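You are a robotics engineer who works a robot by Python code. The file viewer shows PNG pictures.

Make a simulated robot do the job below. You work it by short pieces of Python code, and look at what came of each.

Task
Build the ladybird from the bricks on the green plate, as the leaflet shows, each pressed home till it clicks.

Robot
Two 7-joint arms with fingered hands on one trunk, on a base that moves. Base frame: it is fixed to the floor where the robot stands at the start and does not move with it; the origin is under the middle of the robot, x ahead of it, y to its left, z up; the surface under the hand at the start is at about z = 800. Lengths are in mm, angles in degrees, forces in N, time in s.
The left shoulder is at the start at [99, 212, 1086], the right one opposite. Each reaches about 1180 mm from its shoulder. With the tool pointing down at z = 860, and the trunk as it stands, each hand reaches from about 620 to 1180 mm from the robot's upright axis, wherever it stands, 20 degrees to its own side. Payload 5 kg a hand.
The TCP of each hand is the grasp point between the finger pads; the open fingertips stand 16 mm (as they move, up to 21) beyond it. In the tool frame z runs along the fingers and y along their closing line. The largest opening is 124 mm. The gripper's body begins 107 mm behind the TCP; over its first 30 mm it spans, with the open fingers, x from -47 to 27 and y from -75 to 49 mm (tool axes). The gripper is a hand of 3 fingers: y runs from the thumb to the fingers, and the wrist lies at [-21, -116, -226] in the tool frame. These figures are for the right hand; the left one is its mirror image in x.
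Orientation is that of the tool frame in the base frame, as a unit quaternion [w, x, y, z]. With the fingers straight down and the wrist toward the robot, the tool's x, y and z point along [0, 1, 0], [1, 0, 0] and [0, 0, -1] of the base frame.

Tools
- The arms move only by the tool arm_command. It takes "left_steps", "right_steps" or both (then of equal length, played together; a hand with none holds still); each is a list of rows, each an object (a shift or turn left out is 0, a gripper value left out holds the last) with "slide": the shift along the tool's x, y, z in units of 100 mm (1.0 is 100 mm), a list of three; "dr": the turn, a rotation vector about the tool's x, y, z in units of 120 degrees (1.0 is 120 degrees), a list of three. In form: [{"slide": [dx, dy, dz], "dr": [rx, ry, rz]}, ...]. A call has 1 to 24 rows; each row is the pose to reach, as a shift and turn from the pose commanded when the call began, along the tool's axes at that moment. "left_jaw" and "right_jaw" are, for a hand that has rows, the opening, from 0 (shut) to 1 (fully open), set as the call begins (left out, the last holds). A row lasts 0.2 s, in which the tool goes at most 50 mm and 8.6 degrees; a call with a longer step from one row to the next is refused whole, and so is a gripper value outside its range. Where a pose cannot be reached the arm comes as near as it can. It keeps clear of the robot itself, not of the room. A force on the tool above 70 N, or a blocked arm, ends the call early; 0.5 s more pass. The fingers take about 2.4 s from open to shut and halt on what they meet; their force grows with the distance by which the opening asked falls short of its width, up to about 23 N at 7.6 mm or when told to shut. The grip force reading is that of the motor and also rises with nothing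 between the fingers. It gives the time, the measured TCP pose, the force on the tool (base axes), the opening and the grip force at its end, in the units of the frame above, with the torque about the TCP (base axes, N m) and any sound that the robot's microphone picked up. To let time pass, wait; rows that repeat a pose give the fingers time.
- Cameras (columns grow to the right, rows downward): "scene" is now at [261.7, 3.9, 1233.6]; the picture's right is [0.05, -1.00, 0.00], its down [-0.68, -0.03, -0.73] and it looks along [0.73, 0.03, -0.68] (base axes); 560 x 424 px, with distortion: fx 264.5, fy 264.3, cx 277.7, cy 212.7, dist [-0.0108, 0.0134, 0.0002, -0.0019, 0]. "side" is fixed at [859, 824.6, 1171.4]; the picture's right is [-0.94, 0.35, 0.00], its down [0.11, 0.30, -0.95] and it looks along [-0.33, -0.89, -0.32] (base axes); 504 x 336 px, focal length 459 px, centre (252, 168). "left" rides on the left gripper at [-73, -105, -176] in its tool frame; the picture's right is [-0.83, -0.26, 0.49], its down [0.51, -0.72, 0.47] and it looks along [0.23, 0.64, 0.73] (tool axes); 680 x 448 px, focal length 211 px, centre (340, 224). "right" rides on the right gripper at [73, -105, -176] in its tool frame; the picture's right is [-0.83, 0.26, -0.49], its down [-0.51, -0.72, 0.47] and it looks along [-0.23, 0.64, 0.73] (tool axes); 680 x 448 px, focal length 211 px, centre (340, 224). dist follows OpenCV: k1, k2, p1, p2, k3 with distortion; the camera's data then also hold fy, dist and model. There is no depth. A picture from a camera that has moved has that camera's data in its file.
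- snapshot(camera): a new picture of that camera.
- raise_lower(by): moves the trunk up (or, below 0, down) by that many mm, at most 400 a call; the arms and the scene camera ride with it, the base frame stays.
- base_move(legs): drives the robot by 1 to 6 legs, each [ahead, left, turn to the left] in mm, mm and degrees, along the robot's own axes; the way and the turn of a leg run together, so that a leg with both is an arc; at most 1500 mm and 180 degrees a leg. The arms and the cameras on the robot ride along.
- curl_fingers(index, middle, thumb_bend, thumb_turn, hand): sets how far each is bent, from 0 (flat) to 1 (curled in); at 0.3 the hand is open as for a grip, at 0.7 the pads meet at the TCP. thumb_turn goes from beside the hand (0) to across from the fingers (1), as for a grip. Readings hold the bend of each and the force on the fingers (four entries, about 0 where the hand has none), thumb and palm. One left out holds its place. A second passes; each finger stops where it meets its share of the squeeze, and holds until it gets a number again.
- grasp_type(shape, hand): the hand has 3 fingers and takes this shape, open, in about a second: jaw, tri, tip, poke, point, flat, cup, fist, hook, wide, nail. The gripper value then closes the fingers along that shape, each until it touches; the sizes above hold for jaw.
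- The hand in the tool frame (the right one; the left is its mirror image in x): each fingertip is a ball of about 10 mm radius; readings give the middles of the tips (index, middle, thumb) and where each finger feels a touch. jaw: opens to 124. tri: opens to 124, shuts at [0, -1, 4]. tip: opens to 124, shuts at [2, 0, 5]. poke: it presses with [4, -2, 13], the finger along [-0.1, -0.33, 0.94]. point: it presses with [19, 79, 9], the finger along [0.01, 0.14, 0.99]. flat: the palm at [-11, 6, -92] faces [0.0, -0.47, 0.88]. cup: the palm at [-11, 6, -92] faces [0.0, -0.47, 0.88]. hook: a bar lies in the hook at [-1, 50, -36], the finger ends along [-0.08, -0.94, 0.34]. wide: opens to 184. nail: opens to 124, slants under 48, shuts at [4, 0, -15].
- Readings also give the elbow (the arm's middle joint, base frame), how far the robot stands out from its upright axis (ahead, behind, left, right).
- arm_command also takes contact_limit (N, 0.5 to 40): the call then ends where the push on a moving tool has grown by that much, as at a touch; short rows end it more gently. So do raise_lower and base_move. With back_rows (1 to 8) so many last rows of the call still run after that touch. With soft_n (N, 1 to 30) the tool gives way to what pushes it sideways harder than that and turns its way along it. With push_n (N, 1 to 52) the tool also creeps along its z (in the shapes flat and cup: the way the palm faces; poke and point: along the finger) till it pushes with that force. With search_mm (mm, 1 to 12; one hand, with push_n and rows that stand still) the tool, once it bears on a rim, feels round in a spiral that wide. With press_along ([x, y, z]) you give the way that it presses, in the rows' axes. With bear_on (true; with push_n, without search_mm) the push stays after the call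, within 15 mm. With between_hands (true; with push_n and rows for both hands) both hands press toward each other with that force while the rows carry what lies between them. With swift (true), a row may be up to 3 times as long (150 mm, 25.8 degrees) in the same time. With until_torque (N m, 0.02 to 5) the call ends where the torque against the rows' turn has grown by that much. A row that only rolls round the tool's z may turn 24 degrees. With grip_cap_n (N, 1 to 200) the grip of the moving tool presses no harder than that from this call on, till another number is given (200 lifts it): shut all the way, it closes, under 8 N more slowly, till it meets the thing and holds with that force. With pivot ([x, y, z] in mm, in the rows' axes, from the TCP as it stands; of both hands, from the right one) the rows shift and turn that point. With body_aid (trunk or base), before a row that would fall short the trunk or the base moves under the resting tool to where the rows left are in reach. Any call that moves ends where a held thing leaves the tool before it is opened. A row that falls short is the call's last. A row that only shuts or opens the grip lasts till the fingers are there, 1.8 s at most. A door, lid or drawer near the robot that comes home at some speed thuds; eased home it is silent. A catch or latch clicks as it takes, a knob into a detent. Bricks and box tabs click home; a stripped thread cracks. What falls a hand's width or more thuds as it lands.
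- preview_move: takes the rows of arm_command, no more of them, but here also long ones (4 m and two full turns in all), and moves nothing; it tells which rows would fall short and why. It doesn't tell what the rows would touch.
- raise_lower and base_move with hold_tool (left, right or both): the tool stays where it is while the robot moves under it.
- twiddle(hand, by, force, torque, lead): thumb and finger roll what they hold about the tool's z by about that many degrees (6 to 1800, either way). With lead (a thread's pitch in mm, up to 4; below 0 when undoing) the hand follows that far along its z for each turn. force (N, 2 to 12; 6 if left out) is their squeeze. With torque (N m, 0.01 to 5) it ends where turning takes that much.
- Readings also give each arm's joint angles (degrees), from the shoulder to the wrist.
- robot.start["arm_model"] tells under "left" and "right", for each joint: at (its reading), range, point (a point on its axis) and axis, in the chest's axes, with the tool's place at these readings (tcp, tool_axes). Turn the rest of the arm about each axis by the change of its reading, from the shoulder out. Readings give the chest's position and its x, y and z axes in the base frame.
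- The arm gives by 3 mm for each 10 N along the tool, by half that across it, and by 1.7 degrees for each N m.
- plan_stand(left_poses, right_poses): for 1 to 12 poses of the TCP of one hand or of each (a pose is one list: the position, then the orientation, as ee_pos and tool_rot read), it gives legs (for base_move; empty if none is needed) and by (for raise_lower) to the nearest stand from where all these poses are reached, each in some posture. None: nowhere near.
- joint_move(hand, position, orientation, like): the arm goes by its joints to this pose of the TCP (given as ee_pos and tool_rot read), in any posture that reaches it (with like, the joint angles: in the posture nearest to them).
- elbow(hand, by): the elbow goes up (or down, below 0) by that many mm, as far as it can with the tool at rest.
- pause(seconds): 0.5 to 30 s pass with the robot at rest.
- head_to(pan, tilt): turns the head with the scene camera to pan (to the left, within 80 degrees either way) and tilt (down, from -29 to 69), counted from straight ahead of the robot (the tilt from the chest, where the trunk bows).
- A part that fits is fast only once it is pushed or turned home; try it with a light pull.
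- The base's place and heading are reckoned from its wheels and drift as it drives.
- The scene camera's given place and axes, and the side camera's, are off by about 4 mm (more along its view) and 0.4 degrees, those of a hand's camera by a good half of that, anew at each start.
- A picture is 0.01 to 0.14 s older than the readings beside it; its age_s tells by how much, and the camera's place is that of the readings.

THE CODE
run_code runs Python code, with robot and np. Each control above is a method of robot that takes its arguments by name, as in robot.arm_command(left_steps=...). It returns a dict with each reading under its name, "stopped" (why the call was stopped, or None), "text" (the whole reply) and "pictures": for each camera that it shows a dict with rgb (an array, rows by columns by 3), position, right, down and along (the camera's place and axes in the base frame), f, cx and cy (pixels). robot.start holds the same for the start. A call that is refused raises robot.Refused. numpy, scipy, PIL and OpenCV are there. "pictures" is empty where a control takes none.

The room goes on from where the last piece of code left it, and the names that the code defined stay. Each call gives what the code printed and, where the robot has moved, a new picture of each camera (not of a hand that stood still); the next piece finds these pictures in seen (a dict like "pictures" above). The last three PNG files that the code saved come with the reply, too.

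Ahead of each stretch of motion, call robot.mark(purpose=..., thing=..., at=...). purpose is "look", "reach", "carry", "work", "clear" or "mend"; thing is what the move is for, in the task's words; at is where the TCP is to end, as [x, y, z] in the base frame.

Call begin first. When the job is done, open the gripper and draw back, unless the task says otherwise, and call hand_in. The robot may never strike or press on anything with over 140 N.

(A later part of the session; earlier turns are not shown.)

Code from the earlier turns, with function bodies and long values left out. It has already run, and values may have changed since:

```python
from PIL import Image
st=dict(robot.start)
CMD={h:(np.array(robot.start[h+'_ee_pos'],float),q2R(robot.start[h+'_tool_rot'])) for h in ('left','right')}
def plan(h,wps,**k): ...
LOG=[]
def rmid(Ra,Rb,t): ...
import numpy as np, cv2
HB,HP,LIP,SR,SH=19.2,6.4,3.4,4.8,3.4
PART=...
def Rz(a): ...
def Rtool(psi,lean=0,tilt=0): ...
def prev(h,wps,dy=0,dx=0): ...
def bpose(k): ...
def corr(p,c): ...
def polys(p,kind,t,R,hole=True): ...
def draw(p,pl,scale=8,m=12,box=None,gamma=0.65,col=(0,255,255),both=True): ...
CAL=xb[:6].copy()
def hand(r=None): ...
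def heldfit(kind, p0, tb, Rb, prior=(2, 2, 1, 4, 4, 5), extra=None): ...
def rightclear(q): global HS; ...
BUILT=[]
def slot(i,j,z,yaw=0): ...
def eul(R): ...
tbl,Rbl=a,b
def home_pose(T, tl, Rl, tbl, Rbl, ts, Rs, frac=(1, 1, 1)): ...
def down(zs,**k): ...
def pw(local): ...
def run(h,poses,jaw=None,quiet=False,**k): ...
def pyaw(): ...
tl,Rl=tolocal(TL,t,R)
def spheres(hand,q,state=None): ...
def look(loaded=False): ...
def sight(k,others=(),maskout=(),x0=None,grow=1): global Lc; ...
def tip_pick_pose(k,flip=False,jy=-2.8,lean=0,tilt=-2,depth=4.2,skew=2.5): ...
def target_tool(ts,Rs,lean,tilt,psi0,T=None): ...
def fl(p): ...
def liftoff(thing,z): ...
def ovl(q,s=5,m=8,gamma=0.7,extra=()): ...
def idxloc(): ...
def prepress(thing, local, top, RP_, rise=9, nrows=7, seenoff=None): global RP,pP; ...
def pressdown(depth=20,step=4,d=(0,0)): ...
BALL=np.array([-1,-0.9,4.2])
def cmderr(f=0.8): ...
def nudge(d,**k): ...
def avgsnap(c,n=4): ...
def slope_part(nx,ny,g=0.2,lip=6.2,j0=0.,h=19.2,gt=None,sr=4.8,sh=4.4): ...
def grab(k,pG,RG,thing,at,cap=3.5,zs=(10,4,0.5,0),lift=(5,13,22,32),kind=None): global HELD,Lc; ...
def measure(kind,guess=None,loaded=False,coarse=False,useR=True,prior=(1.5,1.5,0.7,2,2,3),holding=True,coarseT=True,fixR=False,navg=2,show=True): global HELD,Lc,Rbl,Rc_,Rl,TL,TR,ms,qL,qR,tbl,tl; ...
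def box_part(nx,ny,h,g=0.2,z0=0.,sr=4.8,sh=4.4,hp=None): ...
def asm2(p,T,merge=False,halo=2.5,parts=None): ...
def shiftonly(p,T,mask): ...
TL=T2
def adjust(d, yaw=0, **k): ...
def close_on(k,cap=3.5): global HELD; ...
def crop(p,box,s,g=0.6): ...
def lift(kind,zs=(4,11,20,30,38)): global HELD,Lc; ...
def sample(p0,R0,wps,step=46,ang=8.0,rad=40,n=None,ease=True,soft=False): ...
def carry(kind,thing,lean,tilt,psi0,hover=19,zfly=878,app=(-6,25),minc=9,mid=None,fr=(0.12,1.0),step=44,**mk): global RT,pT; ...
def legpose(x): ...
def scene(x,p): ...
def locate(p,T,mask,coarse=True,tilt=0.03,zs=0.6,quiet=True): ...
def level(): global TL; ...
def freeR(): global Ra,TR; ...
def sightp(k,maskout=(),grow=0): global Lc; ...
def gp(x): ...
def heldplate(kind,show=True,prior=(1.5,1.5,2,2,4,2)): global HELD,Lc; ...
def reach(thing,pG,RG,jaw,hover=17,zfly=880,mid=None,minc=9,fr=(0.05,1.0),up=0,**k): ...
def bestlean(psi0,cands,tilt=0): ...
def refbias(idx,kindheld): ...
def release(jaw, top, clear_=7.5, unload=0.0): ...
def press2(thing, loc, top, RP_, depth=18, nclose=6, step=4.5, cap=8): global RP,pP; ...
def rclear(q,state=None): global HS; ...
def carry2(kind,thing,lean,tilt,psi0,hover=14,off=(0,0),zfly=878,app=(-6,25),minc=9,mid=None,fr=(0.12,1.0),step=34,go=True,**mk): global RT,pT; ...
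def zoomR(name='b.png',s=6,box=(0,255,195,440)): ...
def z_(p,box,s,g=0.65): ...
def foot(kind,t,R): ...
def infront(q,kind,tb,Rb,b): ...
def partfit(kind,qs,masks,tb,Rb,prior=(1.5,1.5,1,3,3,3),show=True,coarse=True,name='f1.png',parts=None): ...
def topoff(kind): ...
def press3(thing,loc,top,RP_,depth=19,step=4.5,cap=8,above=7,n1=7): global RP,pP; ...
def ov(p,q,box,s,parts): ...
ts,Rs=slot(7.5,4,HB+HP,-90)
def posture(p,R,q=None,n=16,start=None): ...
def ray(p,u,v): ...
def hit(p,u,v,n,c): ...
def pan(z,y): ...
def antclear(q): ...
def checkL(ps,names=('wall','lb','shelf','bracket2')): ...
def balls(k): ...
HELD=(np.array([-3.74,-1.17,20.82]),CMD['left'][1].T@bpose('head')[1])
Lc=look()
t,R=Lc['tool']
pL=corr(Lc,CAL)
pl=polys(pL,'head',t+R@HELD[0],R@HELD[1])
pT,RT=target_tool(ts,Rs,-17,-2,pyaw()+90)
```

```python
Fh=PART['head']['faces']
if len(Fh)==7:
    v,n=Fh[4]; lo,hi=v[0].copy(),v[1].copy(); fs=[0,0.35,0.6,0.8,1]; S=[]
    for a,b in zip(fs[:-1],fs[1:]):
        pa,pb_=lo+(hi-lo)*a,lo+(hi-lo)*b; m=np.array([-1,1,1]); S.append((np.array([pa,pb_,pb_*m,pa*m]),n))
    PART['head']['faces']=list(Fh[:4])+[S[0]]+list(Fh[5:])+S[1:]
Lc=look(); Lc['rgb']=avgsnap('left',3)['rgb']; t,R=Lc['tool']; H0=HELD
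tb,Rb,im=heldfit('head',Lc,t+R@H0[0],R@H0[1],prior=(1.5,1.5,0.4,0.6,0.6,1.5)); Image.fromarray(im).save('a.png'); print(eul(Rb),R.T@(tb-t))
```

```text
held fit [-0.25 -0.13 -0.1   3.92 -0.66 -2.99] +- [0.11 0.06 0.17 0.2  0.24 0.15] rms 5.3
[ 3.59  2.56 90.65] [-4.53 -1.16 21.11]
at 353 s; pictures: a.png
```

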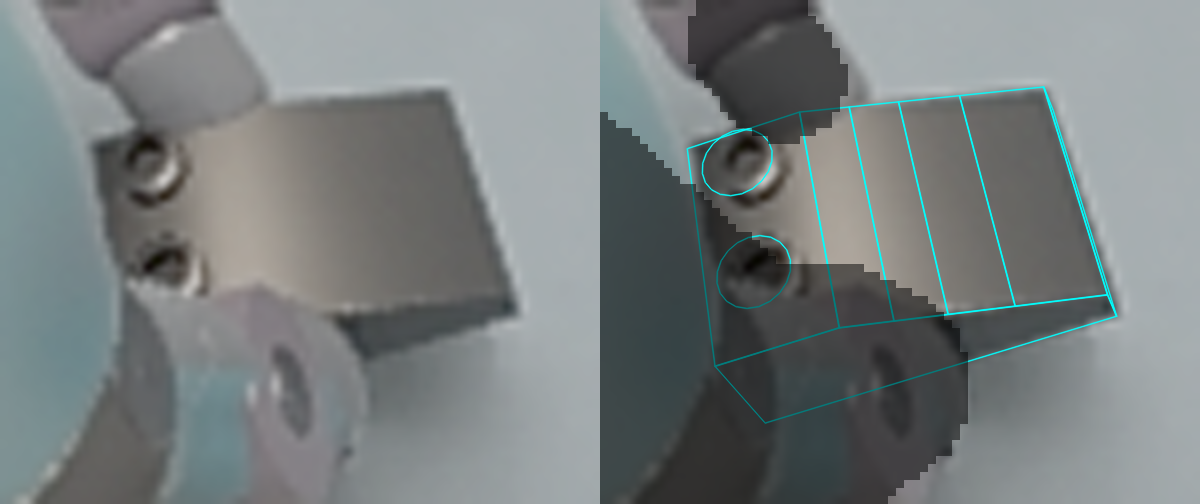

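```python
Rmid_=rmid(H0[1],R.T@Rb,0.5); HELD=(np.array([-4.1,-1.16,20.9]),Rmid_)
r=carry2('head','black head slope',-17.5,-2,pyaw()+90,hover=22,off=(6,0),app=(-1,-3),zfly=900,step=35,navg=3,coarse=True); topoff('head')
```

```text
target [ 813.75 -348.99  850.67] [-0.27 -2.46  0.01]
23 rows {'lb': (166, 9), 'wall': (108, 5), 'shelf': (145, 12), 'bracket2': (171, 8), 'ant': (10, 9)} right arm 94 elbow z 1079 q [ 136.   16. -106.   86.   70.  -45.   76.] q6max 90 ikerr 0.2
t 358.2 left p [ 811.5 -355.8  871.4] err [-0.53 -1.06 -1.27] rot err [ 0.21 -0.02 -0.11] F [0.2, 0.3, -0.7] M [0.01, -0.02, -0.02] w 21.8 g 4.1 
   q [136.2, 16.3, -105.2, 85.6, 69.6, -45.9, 75.3] elb [509.3, 142.2, 1156.0] stopped None ["left joints allow a turn about the tool's z of: [130.0, -130.0]"]
  tips [-1.9, 20.6, 4.6] [-0.3, -22.0, 3.7] touch [[-2.4, 15.5, 4.9], None, [0.5, -15.9, 3.4]] ff [3.5, 0.0, 0.0, 0.0, 3.6, 0.1] meanF None
   plate [ 823.67 -320.91  798.69] yaw -106.61 tilt [0.2  0.31] rms 6.1
   right: plate slid [ 0.03 -0.2   0.18] rms 5.7
part offset [ 8.2  -1.94 22.09] rot [ 0.84 -2.69 -0.93] +- [0.08 0.13 0.2  0.39 0.29 0.2 ] rms 5.0 | tcp [-3.03 -1.62 40.37]
  top offset [ 7.3  -2.22 22.07]
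at 358 s; pictures: scene, left, side, f1.png
```

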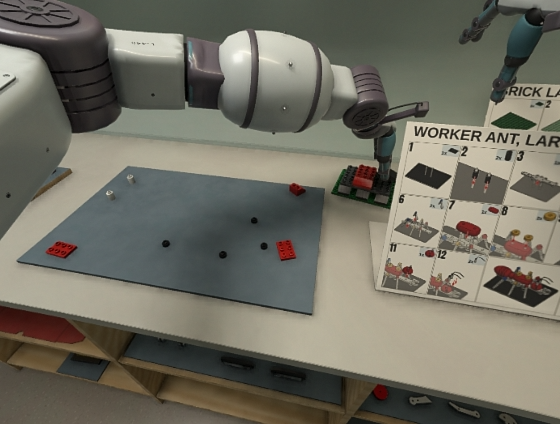

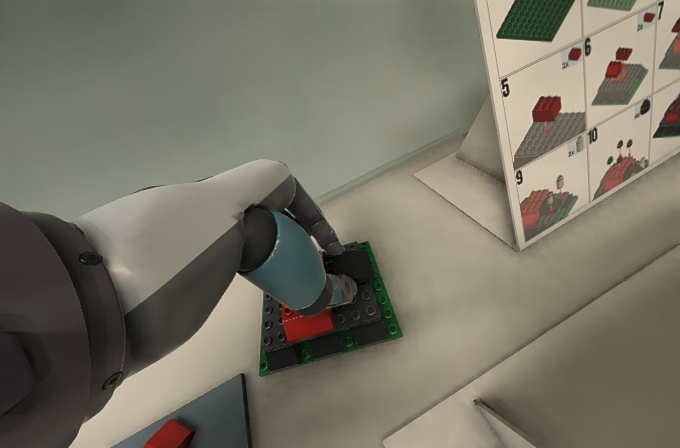

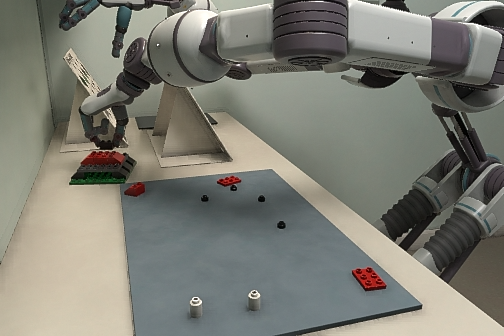

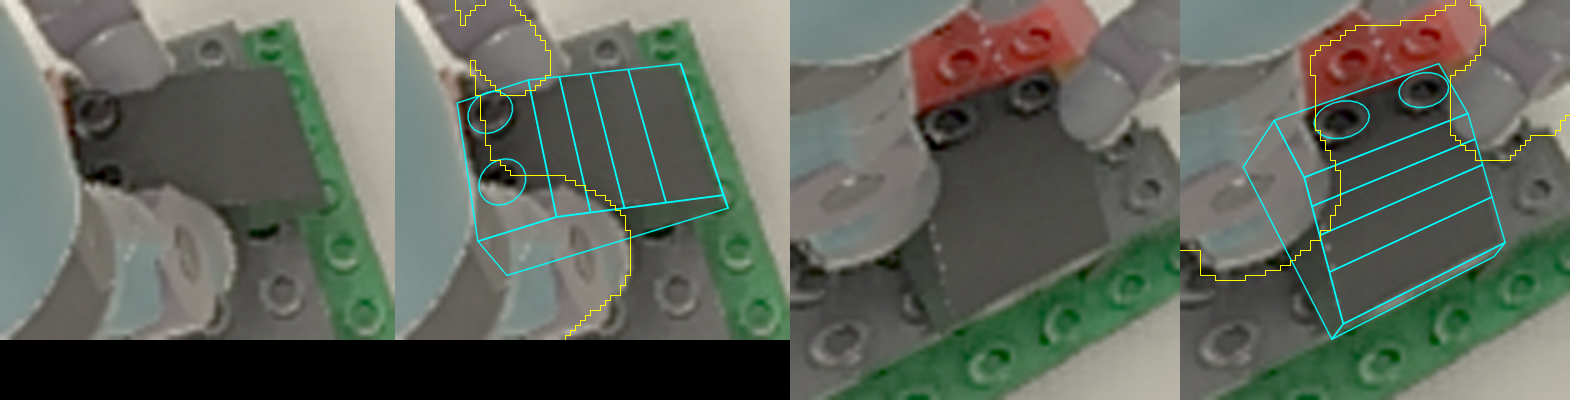

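```python
pHm,RHm=home_pose(TL,tl,Rl,tbl,Rbl,ts+[1.2,0,0],Rs,frac=(0.4,0.4,0.8))
p0,R0=CMD['left']; ps=[(np.r_[p0[:2]+(pHm-p0)[:2]*f,pHm[2]+z],rmid(R0,RHm,f)) for f,z in ((0.4,17),(0.8,11),(1,8))]
if checkL(ps)>=9: r=run('left',ps); hand(r); measure('head',navg=4); topoff('head')
```

```text
3 rows {'lb': (167, 9), 'wall': (105, 5), 'shelf': (145, 12), 'bracket2': (241, 15), 'ant': (18, 9)} right arm 108 elbow z 1153 q [ 136.   16. -106.   85.   69.  -46.   76.] q6max 46 ikerr 0.0
t 359.0 left p [ 814.4 -349.8  856.8] err [-1.36 -0.9  -1.99] rot err [-0.19 -0.07 -0.02] F [-0.5, -0.7, 0.6] M [-0.03, 0.0, 0.03] w 21.8 g 3.3 
   q [135.4, 16.3, -105.7, 85.2, 68.3, -46.4, 76.0] elb [509.1, 142.9, 1150.1] stopped None ["left joints allow a turn about the tool's z of: [130.0, -130.0]"]
  tips [-1.9, 20.6, 4.6] [-0.3, -22.0, 3.7] touch [[-2.1, 14.7, 4.8], None, [0.3, -16.0, 4.1]] ff [3.4, 0.1, 0.0, 0.0, 3.5, 0.0] meanF None
   plate [ 823.49 -320.81  798.51] yaw -106.47 tilt [0.15 0.31] rms 6.0
   right: plate slid [-0.19 -0.01  0.01] rms 5.6
part offset [0.45 0.78 7.35] rot [ 1.73 -0.19  0.2 ] +- [0.09 0.14 0.25 0.41 0.43 0.26] rms 4.7 | tcp [-9.8   0.13 26.62]
  top offset [0.39 0.2  7.34]
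at 359 s; pictures: scene, left, side, f1.png
```

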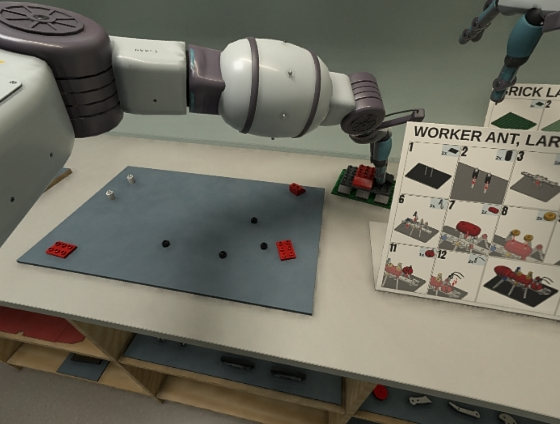

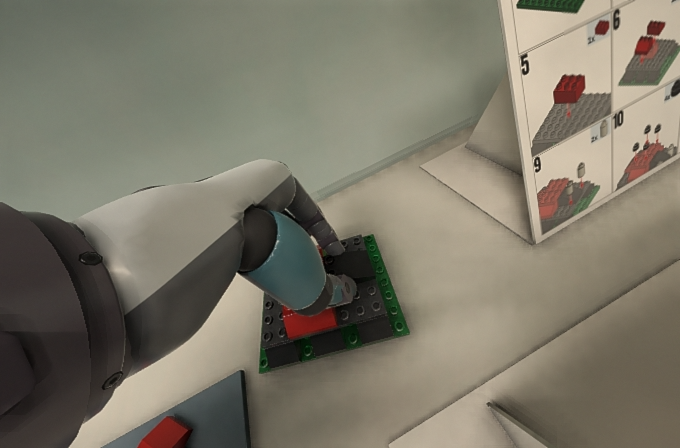

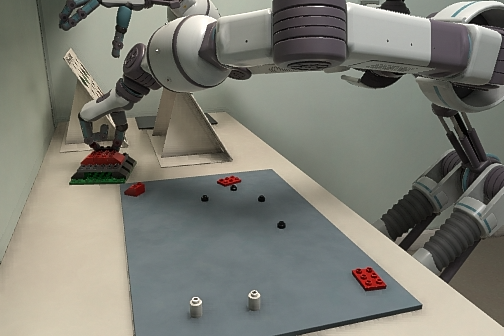

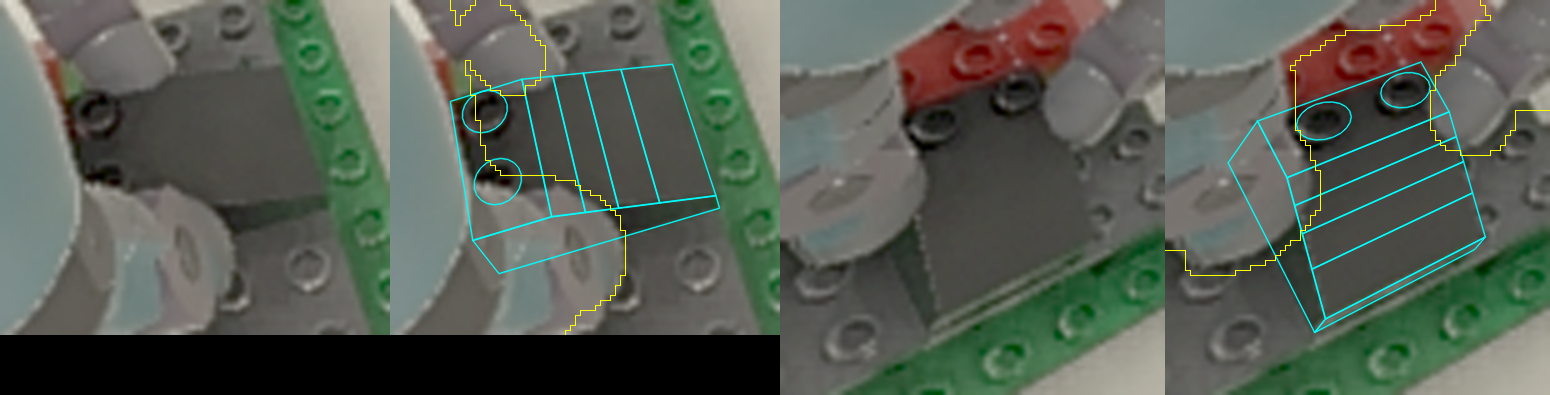

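```python
pHm,RHm=home_pose(TL,tl,Rl,tbl,Rbl,ts+[0.3,0.4,0],Rs,frac=(0,0,0))
r=down((5.5,3.9,2.9)); measure('head',navg=5,prior=(1.5,1.5,0.7,1,1.5,1.5)); topoff('head')
```

```text
t 359.8 left p [ 815.  -347.8  853.2] err [-0.44  0.85 -1.14] rot err [-0.19 -0.07 -0.02] F [-0.5, 0.3, 0.7] M [-0.01, 0.02, 0.0] w 22.0 g 3.5 
   q [135.1, 16.3, -105.7, 85.2, 68.0, -46.2, 76.1] elb [513.7, 145.1, 1149.4] stopped None ["left joints allow a turn about the tool's z of: [130.0, -130.0]"]
  tips [-1.9, 20.6, 4.6] [-0.3, -22.0, 3.7] touch [[-2.0, 15.4, 5.0], None, [0.1, -17.2, 5.0]] ff [3.5, 0.1, 0.1, 0.0, 4.0, 0.0] meanF None
  above home [-0.44  0.85  1.76]
   plate [ 823.61 -319.85  798.72] yaw -106.49 tilt [0.13 0.32] rms 6.1
   right: plate slid [ 0.02  0.   -0.01] rms 5.7
part offset [0.77 0.12 4.  ] rot [ 0.56 -1.28 -0.23] +- [0.09 0.14 0.24 0.36 0.44 0.25] rms 4.5 | tcp [-9.97  0.1  22.7 ]
  top offset [ 0.34 -0.06  3.99]
at 360 s; pictures: scene, left, side, f1.png
```

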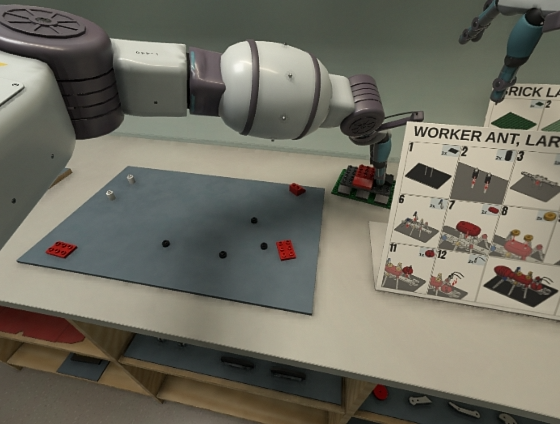

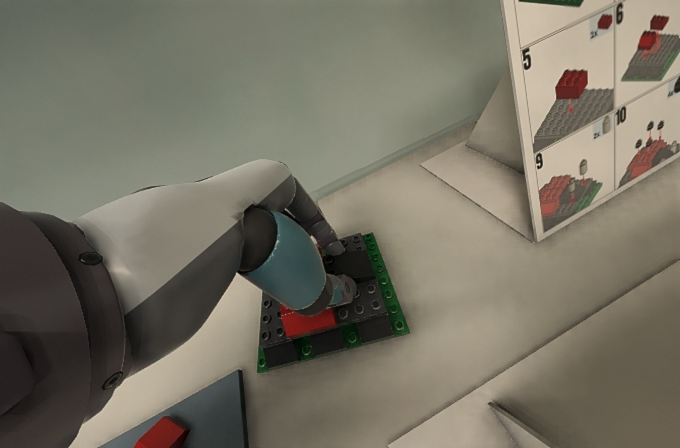

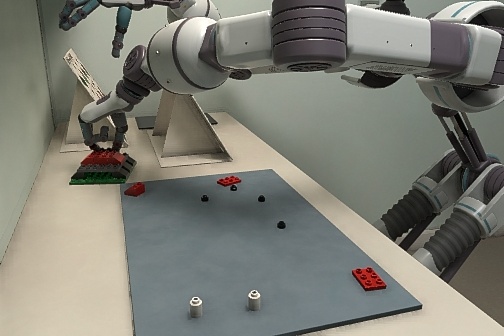

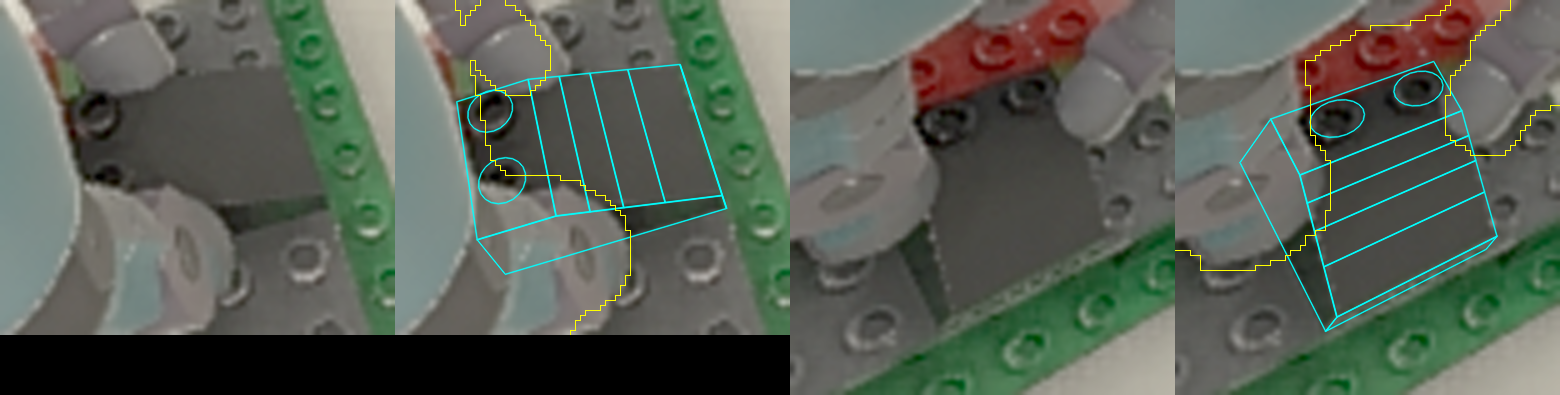

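```python
r=nudge((-0.5,0,-1.3)); hand(r); measure('head',navg=5,prior=(1.5,1.5,0.7,1,1.5,1.5)); topoff('head')
```

```text
t 360.2 left p [ 815.6 -349.9  853.1] err [ 0.02 -1.73  0.06] rot err [-0.19 -0.07 -0.02] F [0.7, 0.9, 3.2] M [0.0, 0.03, 0.01] w 22.2 g 3.3 
   q [135.0, 16.3, -105.7, 85.2, 67.9, -46.2, 76.1] elb [512.1, 142.4, 1146.6] stopped None ["left joints allow a turn about the tool's z of: [130.0, -130.0]"]
  tips [-1.9, 20.6, 4.6] [-0.3, -22.0, 3.7] touch [[-2.7, 15.7, 5.2], None, [2.4, -19.1, 8.3]] ff [3.9, 0.0, 0.1, 0.0, 5.3, 0.1] meanF None
   plate [ 823.6  -320.52  798.72] yaw -106.52 tilt [0.14 0.31] rms 6.1
   right: plate slid [-0.1  -0.01 -0.  ] rms 5.8
part offset [ 0.96 -0.09  3.85] rot [-0.26 -1.65 -0.13] +- [0.09 0.14 0.23 0.35 0.36 0.21] rms 4.5 | tcp [-9.84  0.07 22.11]
  top offset [ 0.4  -0.    3.85]
at 360 s; pictures: scene, side, f1.png
```

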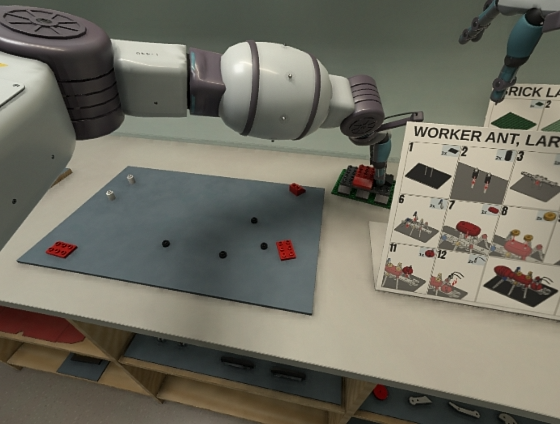

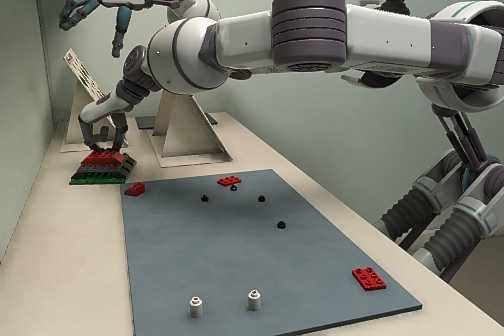

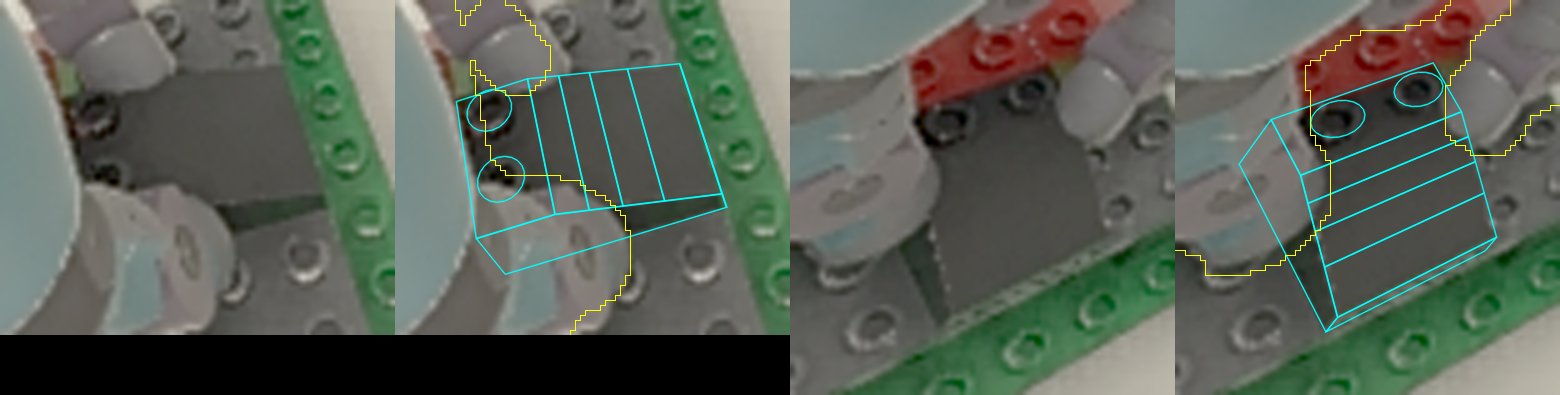

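```python
robot.mark(purpose='work',thing='black head slope',at=fl(pw(ts)+[0,0,38]))
p0,R0=CMD['left']; r=run('left',[(p0+[0,0,0.6],R0)],jaw=0.30,quiet=True); hand(r)
Rw=Rz(pyaw()); R1=Rtool(pyaw(),0,-2)
# thumb nail about 25.5 behind the TCP at jaw 0.19
pP=pw(ts+np.array([-1+25.5,0,0])); pP[2]=800+ts[2]+3.5+15.8+17.3; print(pP)
p0=CMD['left'][0]
r=run('left',[(p0+[0,0,z],R0) for z in (8,20,32)],quiet=True)
measure('head',guess=(tbl,Rbl),holding=False,navg=4,prior=(1.5,1.5,1,1.5,2,1.5)); topoff('head')
ps=plan('left',[(np.r_[p0[:2]+0.4*(pP-p0)[:2],890],rmid(R0,R1,0.6),10),(np.r_[pP[:2],884],R1)]); checkL(ps)
```

```text
tips [-1.1, 27.1, 5.0] [0.5, -29.4, 4.2] touch None ff [0.0, 0.0, 0.0, 0.0, 0.1, 0.0] meanF None
[ 805.26 -382.36  868.6 ]
   plate [ 823.5  -320.22  798.99] yaw -106.50 tilt [0.15 0.32] rms 5.9
   right: plate slid [0.2  0.03 0.  ] rms 5.5
part offset [0.69 0.64 2.65] rot [ 0.73 -2.97 -0.74] +- [0.11 0.16 0.32 0.41 0.51 0.27] rms 4.3 | tcp [-9.82 -0.01 54.25]
  top offset [-0.31  0.41  2.63]
14 rows {'lb': (101, 5), 'wall': (73, 10), 'shelf': (146, 12), 'bracket2': (166, 14), 'ant': (14, 9)} right arm 98 elbow z 1074 q [124.   1. -82.  46. 118. -76. -64.] q6max 76 ikerr 0.1
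at 363 s; pictures: scene, left, side, f1.png
```

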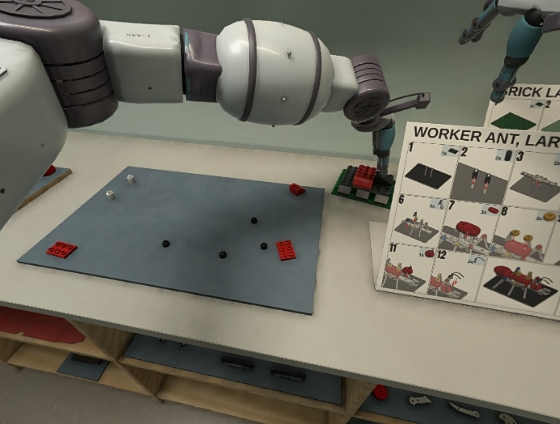

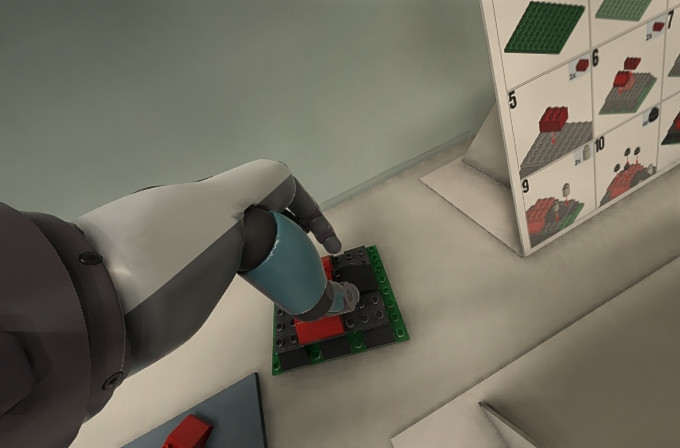

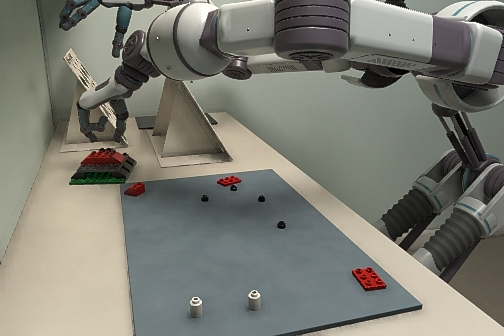

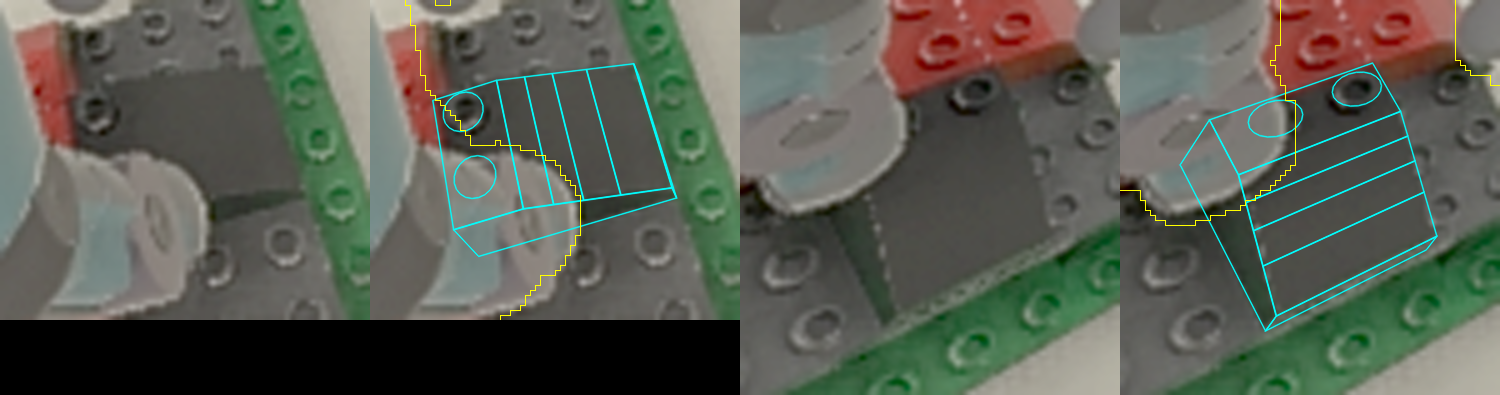

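```python
p0,R0=CMD['left']
ps=plan('left',[(np.r_[p0[:2]+0.3*(pP-p0)[:2],893],Rtool(-60,-14,-2),10),(np.r_[pP[:2],881],R1)])
if checkL(ps)>=15:
    r=run('left',ps,jaw=0.19); hand(r)
    measure('head',guess=(tbl,Rbl),holding=False,navg=4,prior=(1.5,1.5,1,1.5,2,1.5)); topoff('head')
    tips=np.array(st['left_fingertips']); print('index',tl+Rl@tips[0]-ts,'thumb',tl+Rl@tips[2]-ts)
```

```text
14 rows {'lb': (101, 5), 'wall': (73, 10), 'shelf': (146, 12), 'bracket2': (166, 14), 'ant': (20, 9)} right arm 99 elbow z 1071 q [124.   1. -81.  46. 117. -76. -64.] q6max 76 ikerr 0.2
t 366.1 left p [ 804.8 -383.9  878.8] err [-0.46 -1.54 -2.2 ] rot err [ 0.1  -0.31 -0.16] F [-0.5, -0.7, 0.1] M [0.01, -0.03, 0.0] w 22.4 g 0.1 
   q [123.0, 1.0, -80.4, 46.5, 115.6, -76.4, -64.2] elb [523.4, 17.3, 1072.2] stopped None ["left joints allow a turn about the tool's z of: [20.0, -150.0]"]
  tips [-2.2, 22.0, 4.8] [-0.8, -23.3, 5.0] touch None ff [0.0, 0.0, 0.1, 0.1, 0.1, 0.0] meanF None
   plate [ 823.76 -319.87  800.29] yaw -106.51 tilt [-0.03  0.02] rms 6.0
   right: plate slid [-0.12  0.05 -0.16] rms 5.4
part offset [0.35 0.64 3.24] rot [1.83 0.01 0.22] +- [0.04 0.06 0.11 0.23 0.14 0.15] rms 5.8 | tcp [26.27  0.06 47.26]
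  top offset [0.36 0.02 3.23]
index [48.41 -2.17 43.17] thumb [ 3.15 -0.67 41.5 ]
at 366 s; pictures: scene, left, side, f1.png
```

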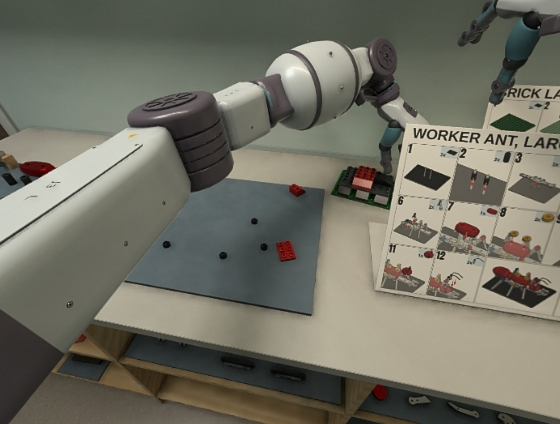

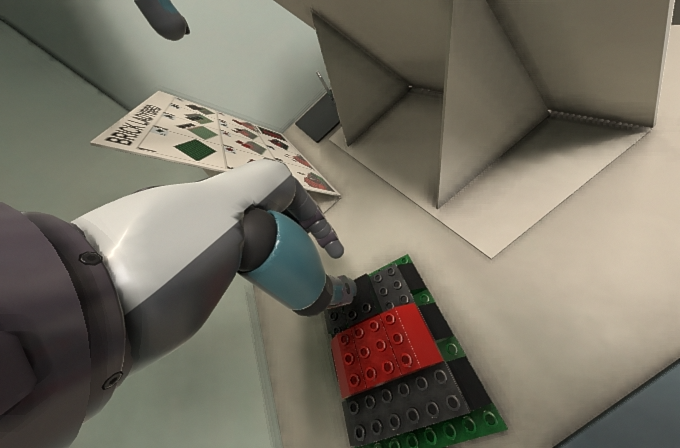

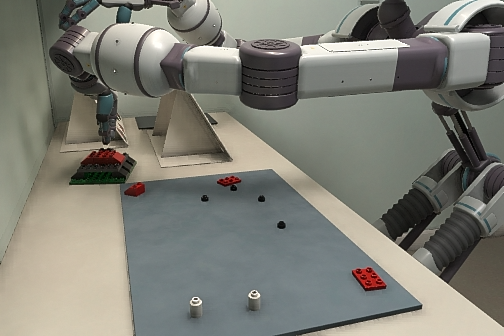

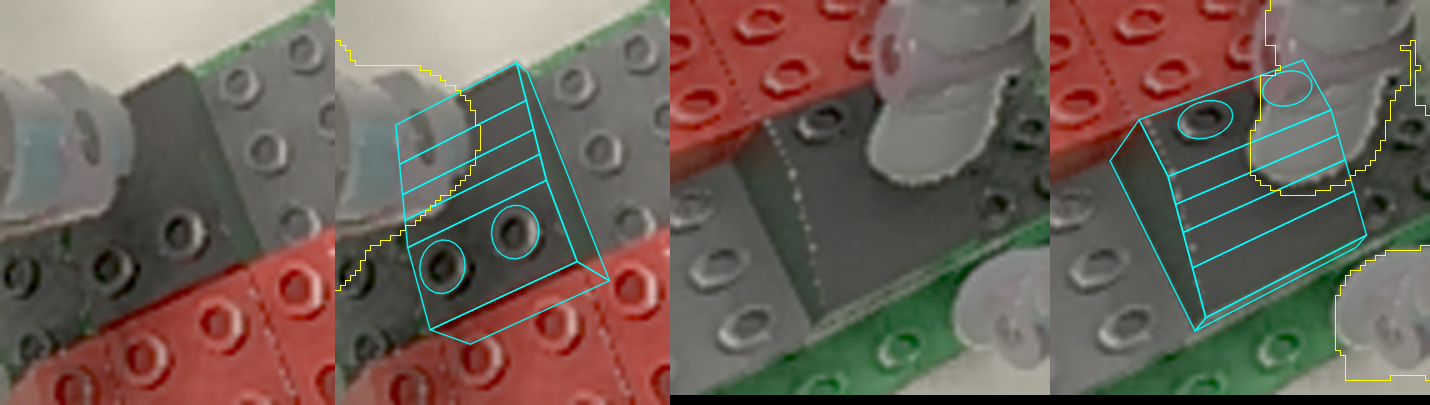

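```python
p0,R0=CMD['left']; c3=p0+Rz(pyaw())@np.array([-3.0,0.6,0])
r=run('left',[(np.r_[(p0+(c3-p0)*f)[:2],z],R0) for f,z in ((0.7,877),(1,873),(1,869),(1,865),(1,861))]); hand(r)
measure('head',guess=(tbl,Rbl),holding=False,navg=3,prior=(1.5,1.5,2,1.5,2,1.5))
tips=np.array(st['left_fingertips']); print('thumb',tl+Rl@tips[2]-ts)
```

```text
t 367.6 left p [ 803.9 -381.6  866. ] err [-2.79 -1.95  5.  ] rot err [ 0.23 -0.21  0.19] F [-1.4, -1.2, 9.4] M [0.21, -0.03, -0.02] w 22.6 g 0.1 
   q [121.9, 1.1, -80.2, 46.5, 114.8, -76.0, -64.5] elb [523.0, 15.6, 1059.8] stopped None ["left joints allow a turn about the tool's z of: [20.0, -150.0]"]
  tips [-2.2, 22.0, 4.8] [-0.7, -20.0, 2.7] touch [None, None, [-5.5, -23.5, 16.3]] ff [0.1, 0.0, 0.1, 0.0, 9.4, 0.0] meanF None
   plate [ 823.43 -319.93  800.35] yaw -106.36 tilt [-0.02 -0.04] rms 5.9
   right: plate slid [ 0.2  -0.93 -0.04] rms 5.4
part offset [0.4  0.54 1.65] rot [8.05 0.03 0.45] +- [0.06 0.07 0.13 0.28 0.17 0.19] rms 6.8 | tcp [24.47 -1.12 33.71]
thumb [ 4.57 -1.83 30.37]
at 368 s; pictures: scene, left, side, f1.png
```

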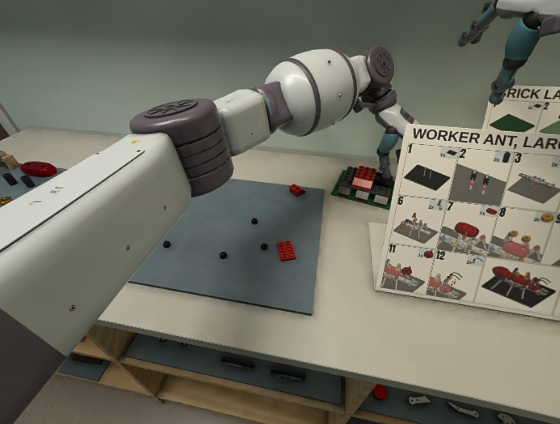

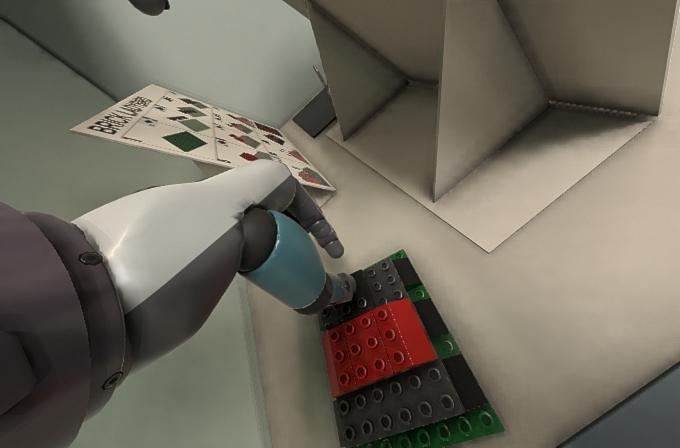

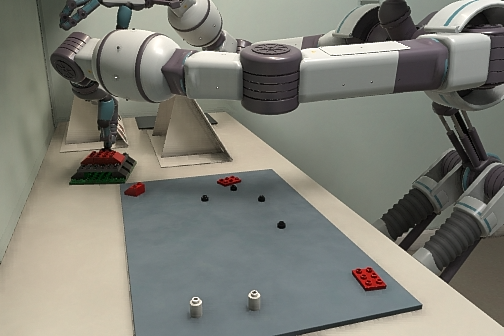

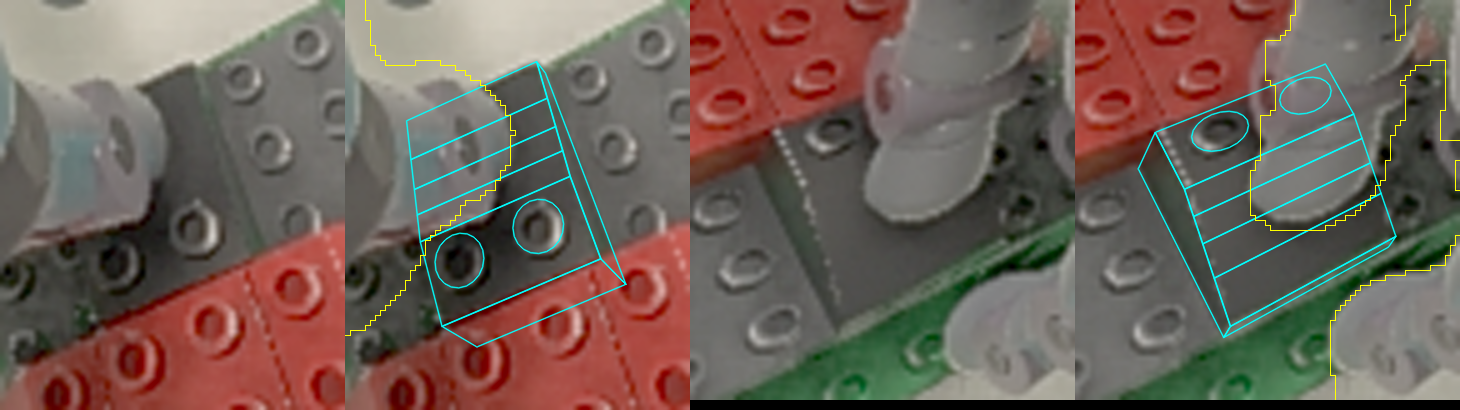

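```python
p0,R0=CMD['left']; c3=p0+Rz(pyaw())@np.array([-2.5,7.0,0])
r=run('left',[(np.r_[(p0+(c3-p0)*f)[:2],z],R0) for f,z in ((0,868),(0.2,874),(0.9,875),(1,872),(1,868),(1,863.5),(1,859),(1,854.5),(1,850.5))]); hand(r)
measure('head',guess=(ts+[0,0,1],Rs),holding=False,navg=3,prior=(1.5,1.5,2,3,2,1.5))
tips=np.array(st['left_fingertips']); print('thumb',tl+Rl@tips[2]-ts)
```

```text
t 369.9 left p [ 814.2 -381.5  861.1] err [ 0.09 -2.28 10.6 ] rot err [ 0.33 -0.33  0.2 ] F [-0.2, -2.0, 19.7] M [0.34, -0.03, 0.0] w 25.1 g 0.0 
   q [122.5, 0.0, -81.4, 43.7, 116.1, -76.0, -66.3] elb [524.8, 5.2, 1062.9] stopped None ["left joints allow a turn about the tool's z of: [20.0, -150.0]", 'heard: click']
  tips [-2.2, 22.0, 4.8] [0.3, -17.0, 2.1] touch [None, None, [-3.0, -20.3, 15.3]] ff [0.0, 0.0, 0.0, 0.1, 19.1, 0.0] meanF None
   plate [ 828.98 -315.21  800.42] yaw -106.22 tilt [-0.05  0.  ] rms 6.0
   right: plate slid [-4.25  2.42  0.27] rms 5.5
part offset [ 0.41  0.7  -0.24] rot [2.33 0.07 0.31] +- [0.07 0.08 0.15 0.24 0.15 0.17] rms 6.5 | tcp [27.98  4.02 28.33]
thumb [11.05  4.37 25.75]
at 370 s; pictures: scene, left, side, f1.png
```

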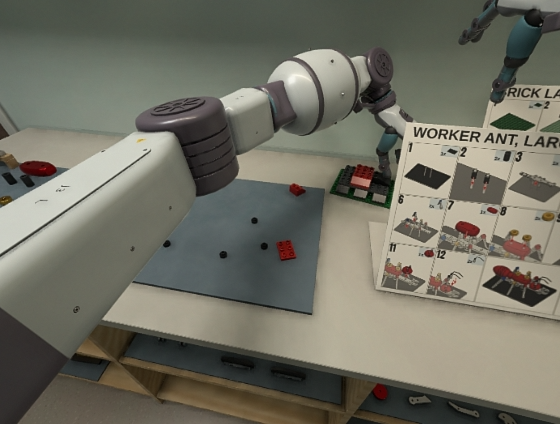

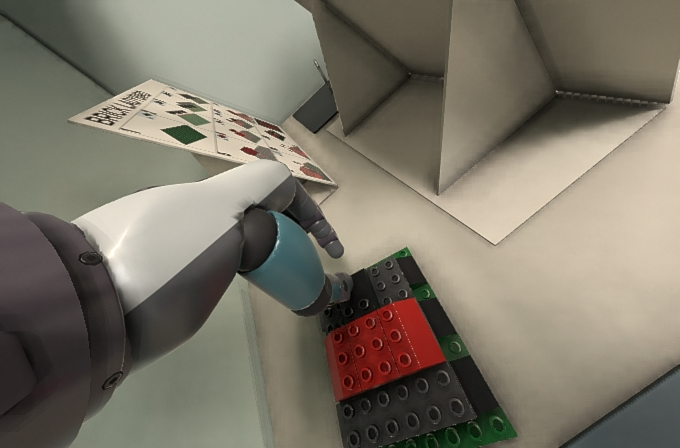

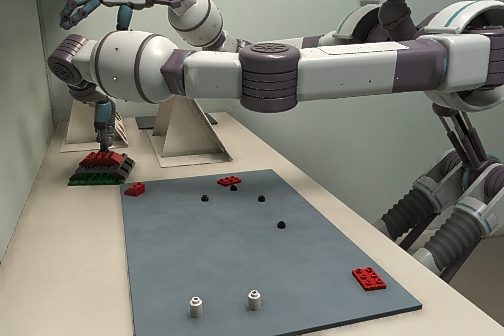

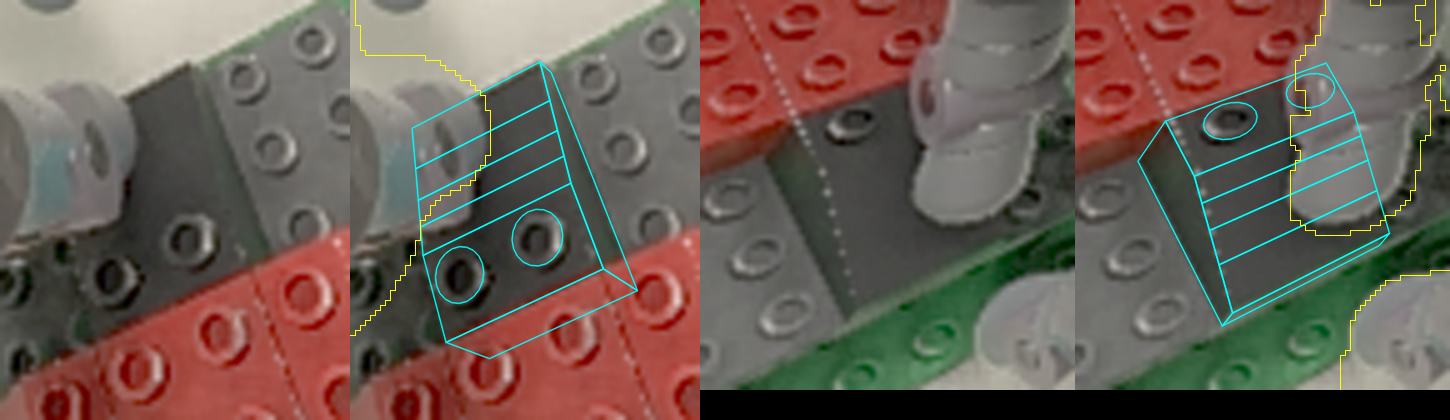

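```python
BUILT.append(('head',ts,Rs))
ts,Rs=slot(2,4,HB+HP,90)
for lean in (0,-6):
  for z in (0,35):
    R=Rtool(pyaw()+92.5,lean,-2); p=pw(ts+Rs@np.array([0,-2.7,15]))-R@BALL+[0,0,z]
    q,e=posture(p,R,q=np.array(st['left_joint angles'])); print(lean,z,q.round(0),antclear(q),round(rightclear(q)))
pG,RG=tip_pick_pose('tail',jy=-2.7,lean=-3,tilt=-2,skew=2.5,depth=4.0); print(pG)
p0,R0=CMD['left']; t_=prev('left',[(p0+[0,0,45],R0),(pG+[0,0,50],RG),(pG,RG)]); print(t_)
if t_.startswith('every'):
    liftoff('black head slope',888)
    r=reach('red 2x2 tail slope',pG,RG,0.39,hover=22,zfly=897,fr=(0.03,0.97))
    if r: sight('tail')
```

```text
0 0 [ 137.   17. -107.   84.   66.  -56.   65.] (41, 9) 141
0 35 [ 139.   17. -107.   84.   69.  -57.   63.] (32, 9) 130
-6 0 [ 136.   19. -106.   84.   68.  -51.   65.] (42, 9) 157
-6 35 [ 138.   20. -106.   84.   71.  -52.   64.] (36, 9) 142
[ 773.13 -134.01  826.37]
every row is in reach
left fingertips at the last pose, as now bent (base frame): [[756.0, -150.0, 821.0], [789.0, -141.0, 882.0], [785.0, -123.0, 823.0]]
8 rows {'lb': (125, 5), 'wall': (61, 10), 'shelf': (199, 14), 'bracket2': (106, 10), 'ant': (107, 9)} right arm 107 elbow z 1043 q [120.  20. -79.  57. 120. -99. -90.] q6max 99 ikerr 0.2
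t 373.0 left p [ 772.5 -134.6  847.2] err [-0.63 -0.59 -1.17] rot err [-0.02 -0.32  0.14] F [0.3, 0.4, 0.0] M [-0.03, -0.02, -0.01] w 44.7 g 0.1 
   q [120.1, 20.0, -80.0, 57.8, 119.8, -98.1, -89.9] elb [507.0, 172.6, 1047.2] stopped None ["left joints allow a turn about the tool's z of: [80.0, -260.0]"]
  tips [-1.3, 34.2, 4.9] [-0.5, -34.8, 3.8] touch None ff [0.0, 0.1, 0.0, 0.1, 0.0, 0.0] meanF None
tail [ 774.25 -135.48 -134.32] was [ 774.7 -134.5 -134.8] rms 6.5 tool-cmd [-0.57 -0.64 -0.91]
at 373 s; pictures: scene, left, side, f1.png
```

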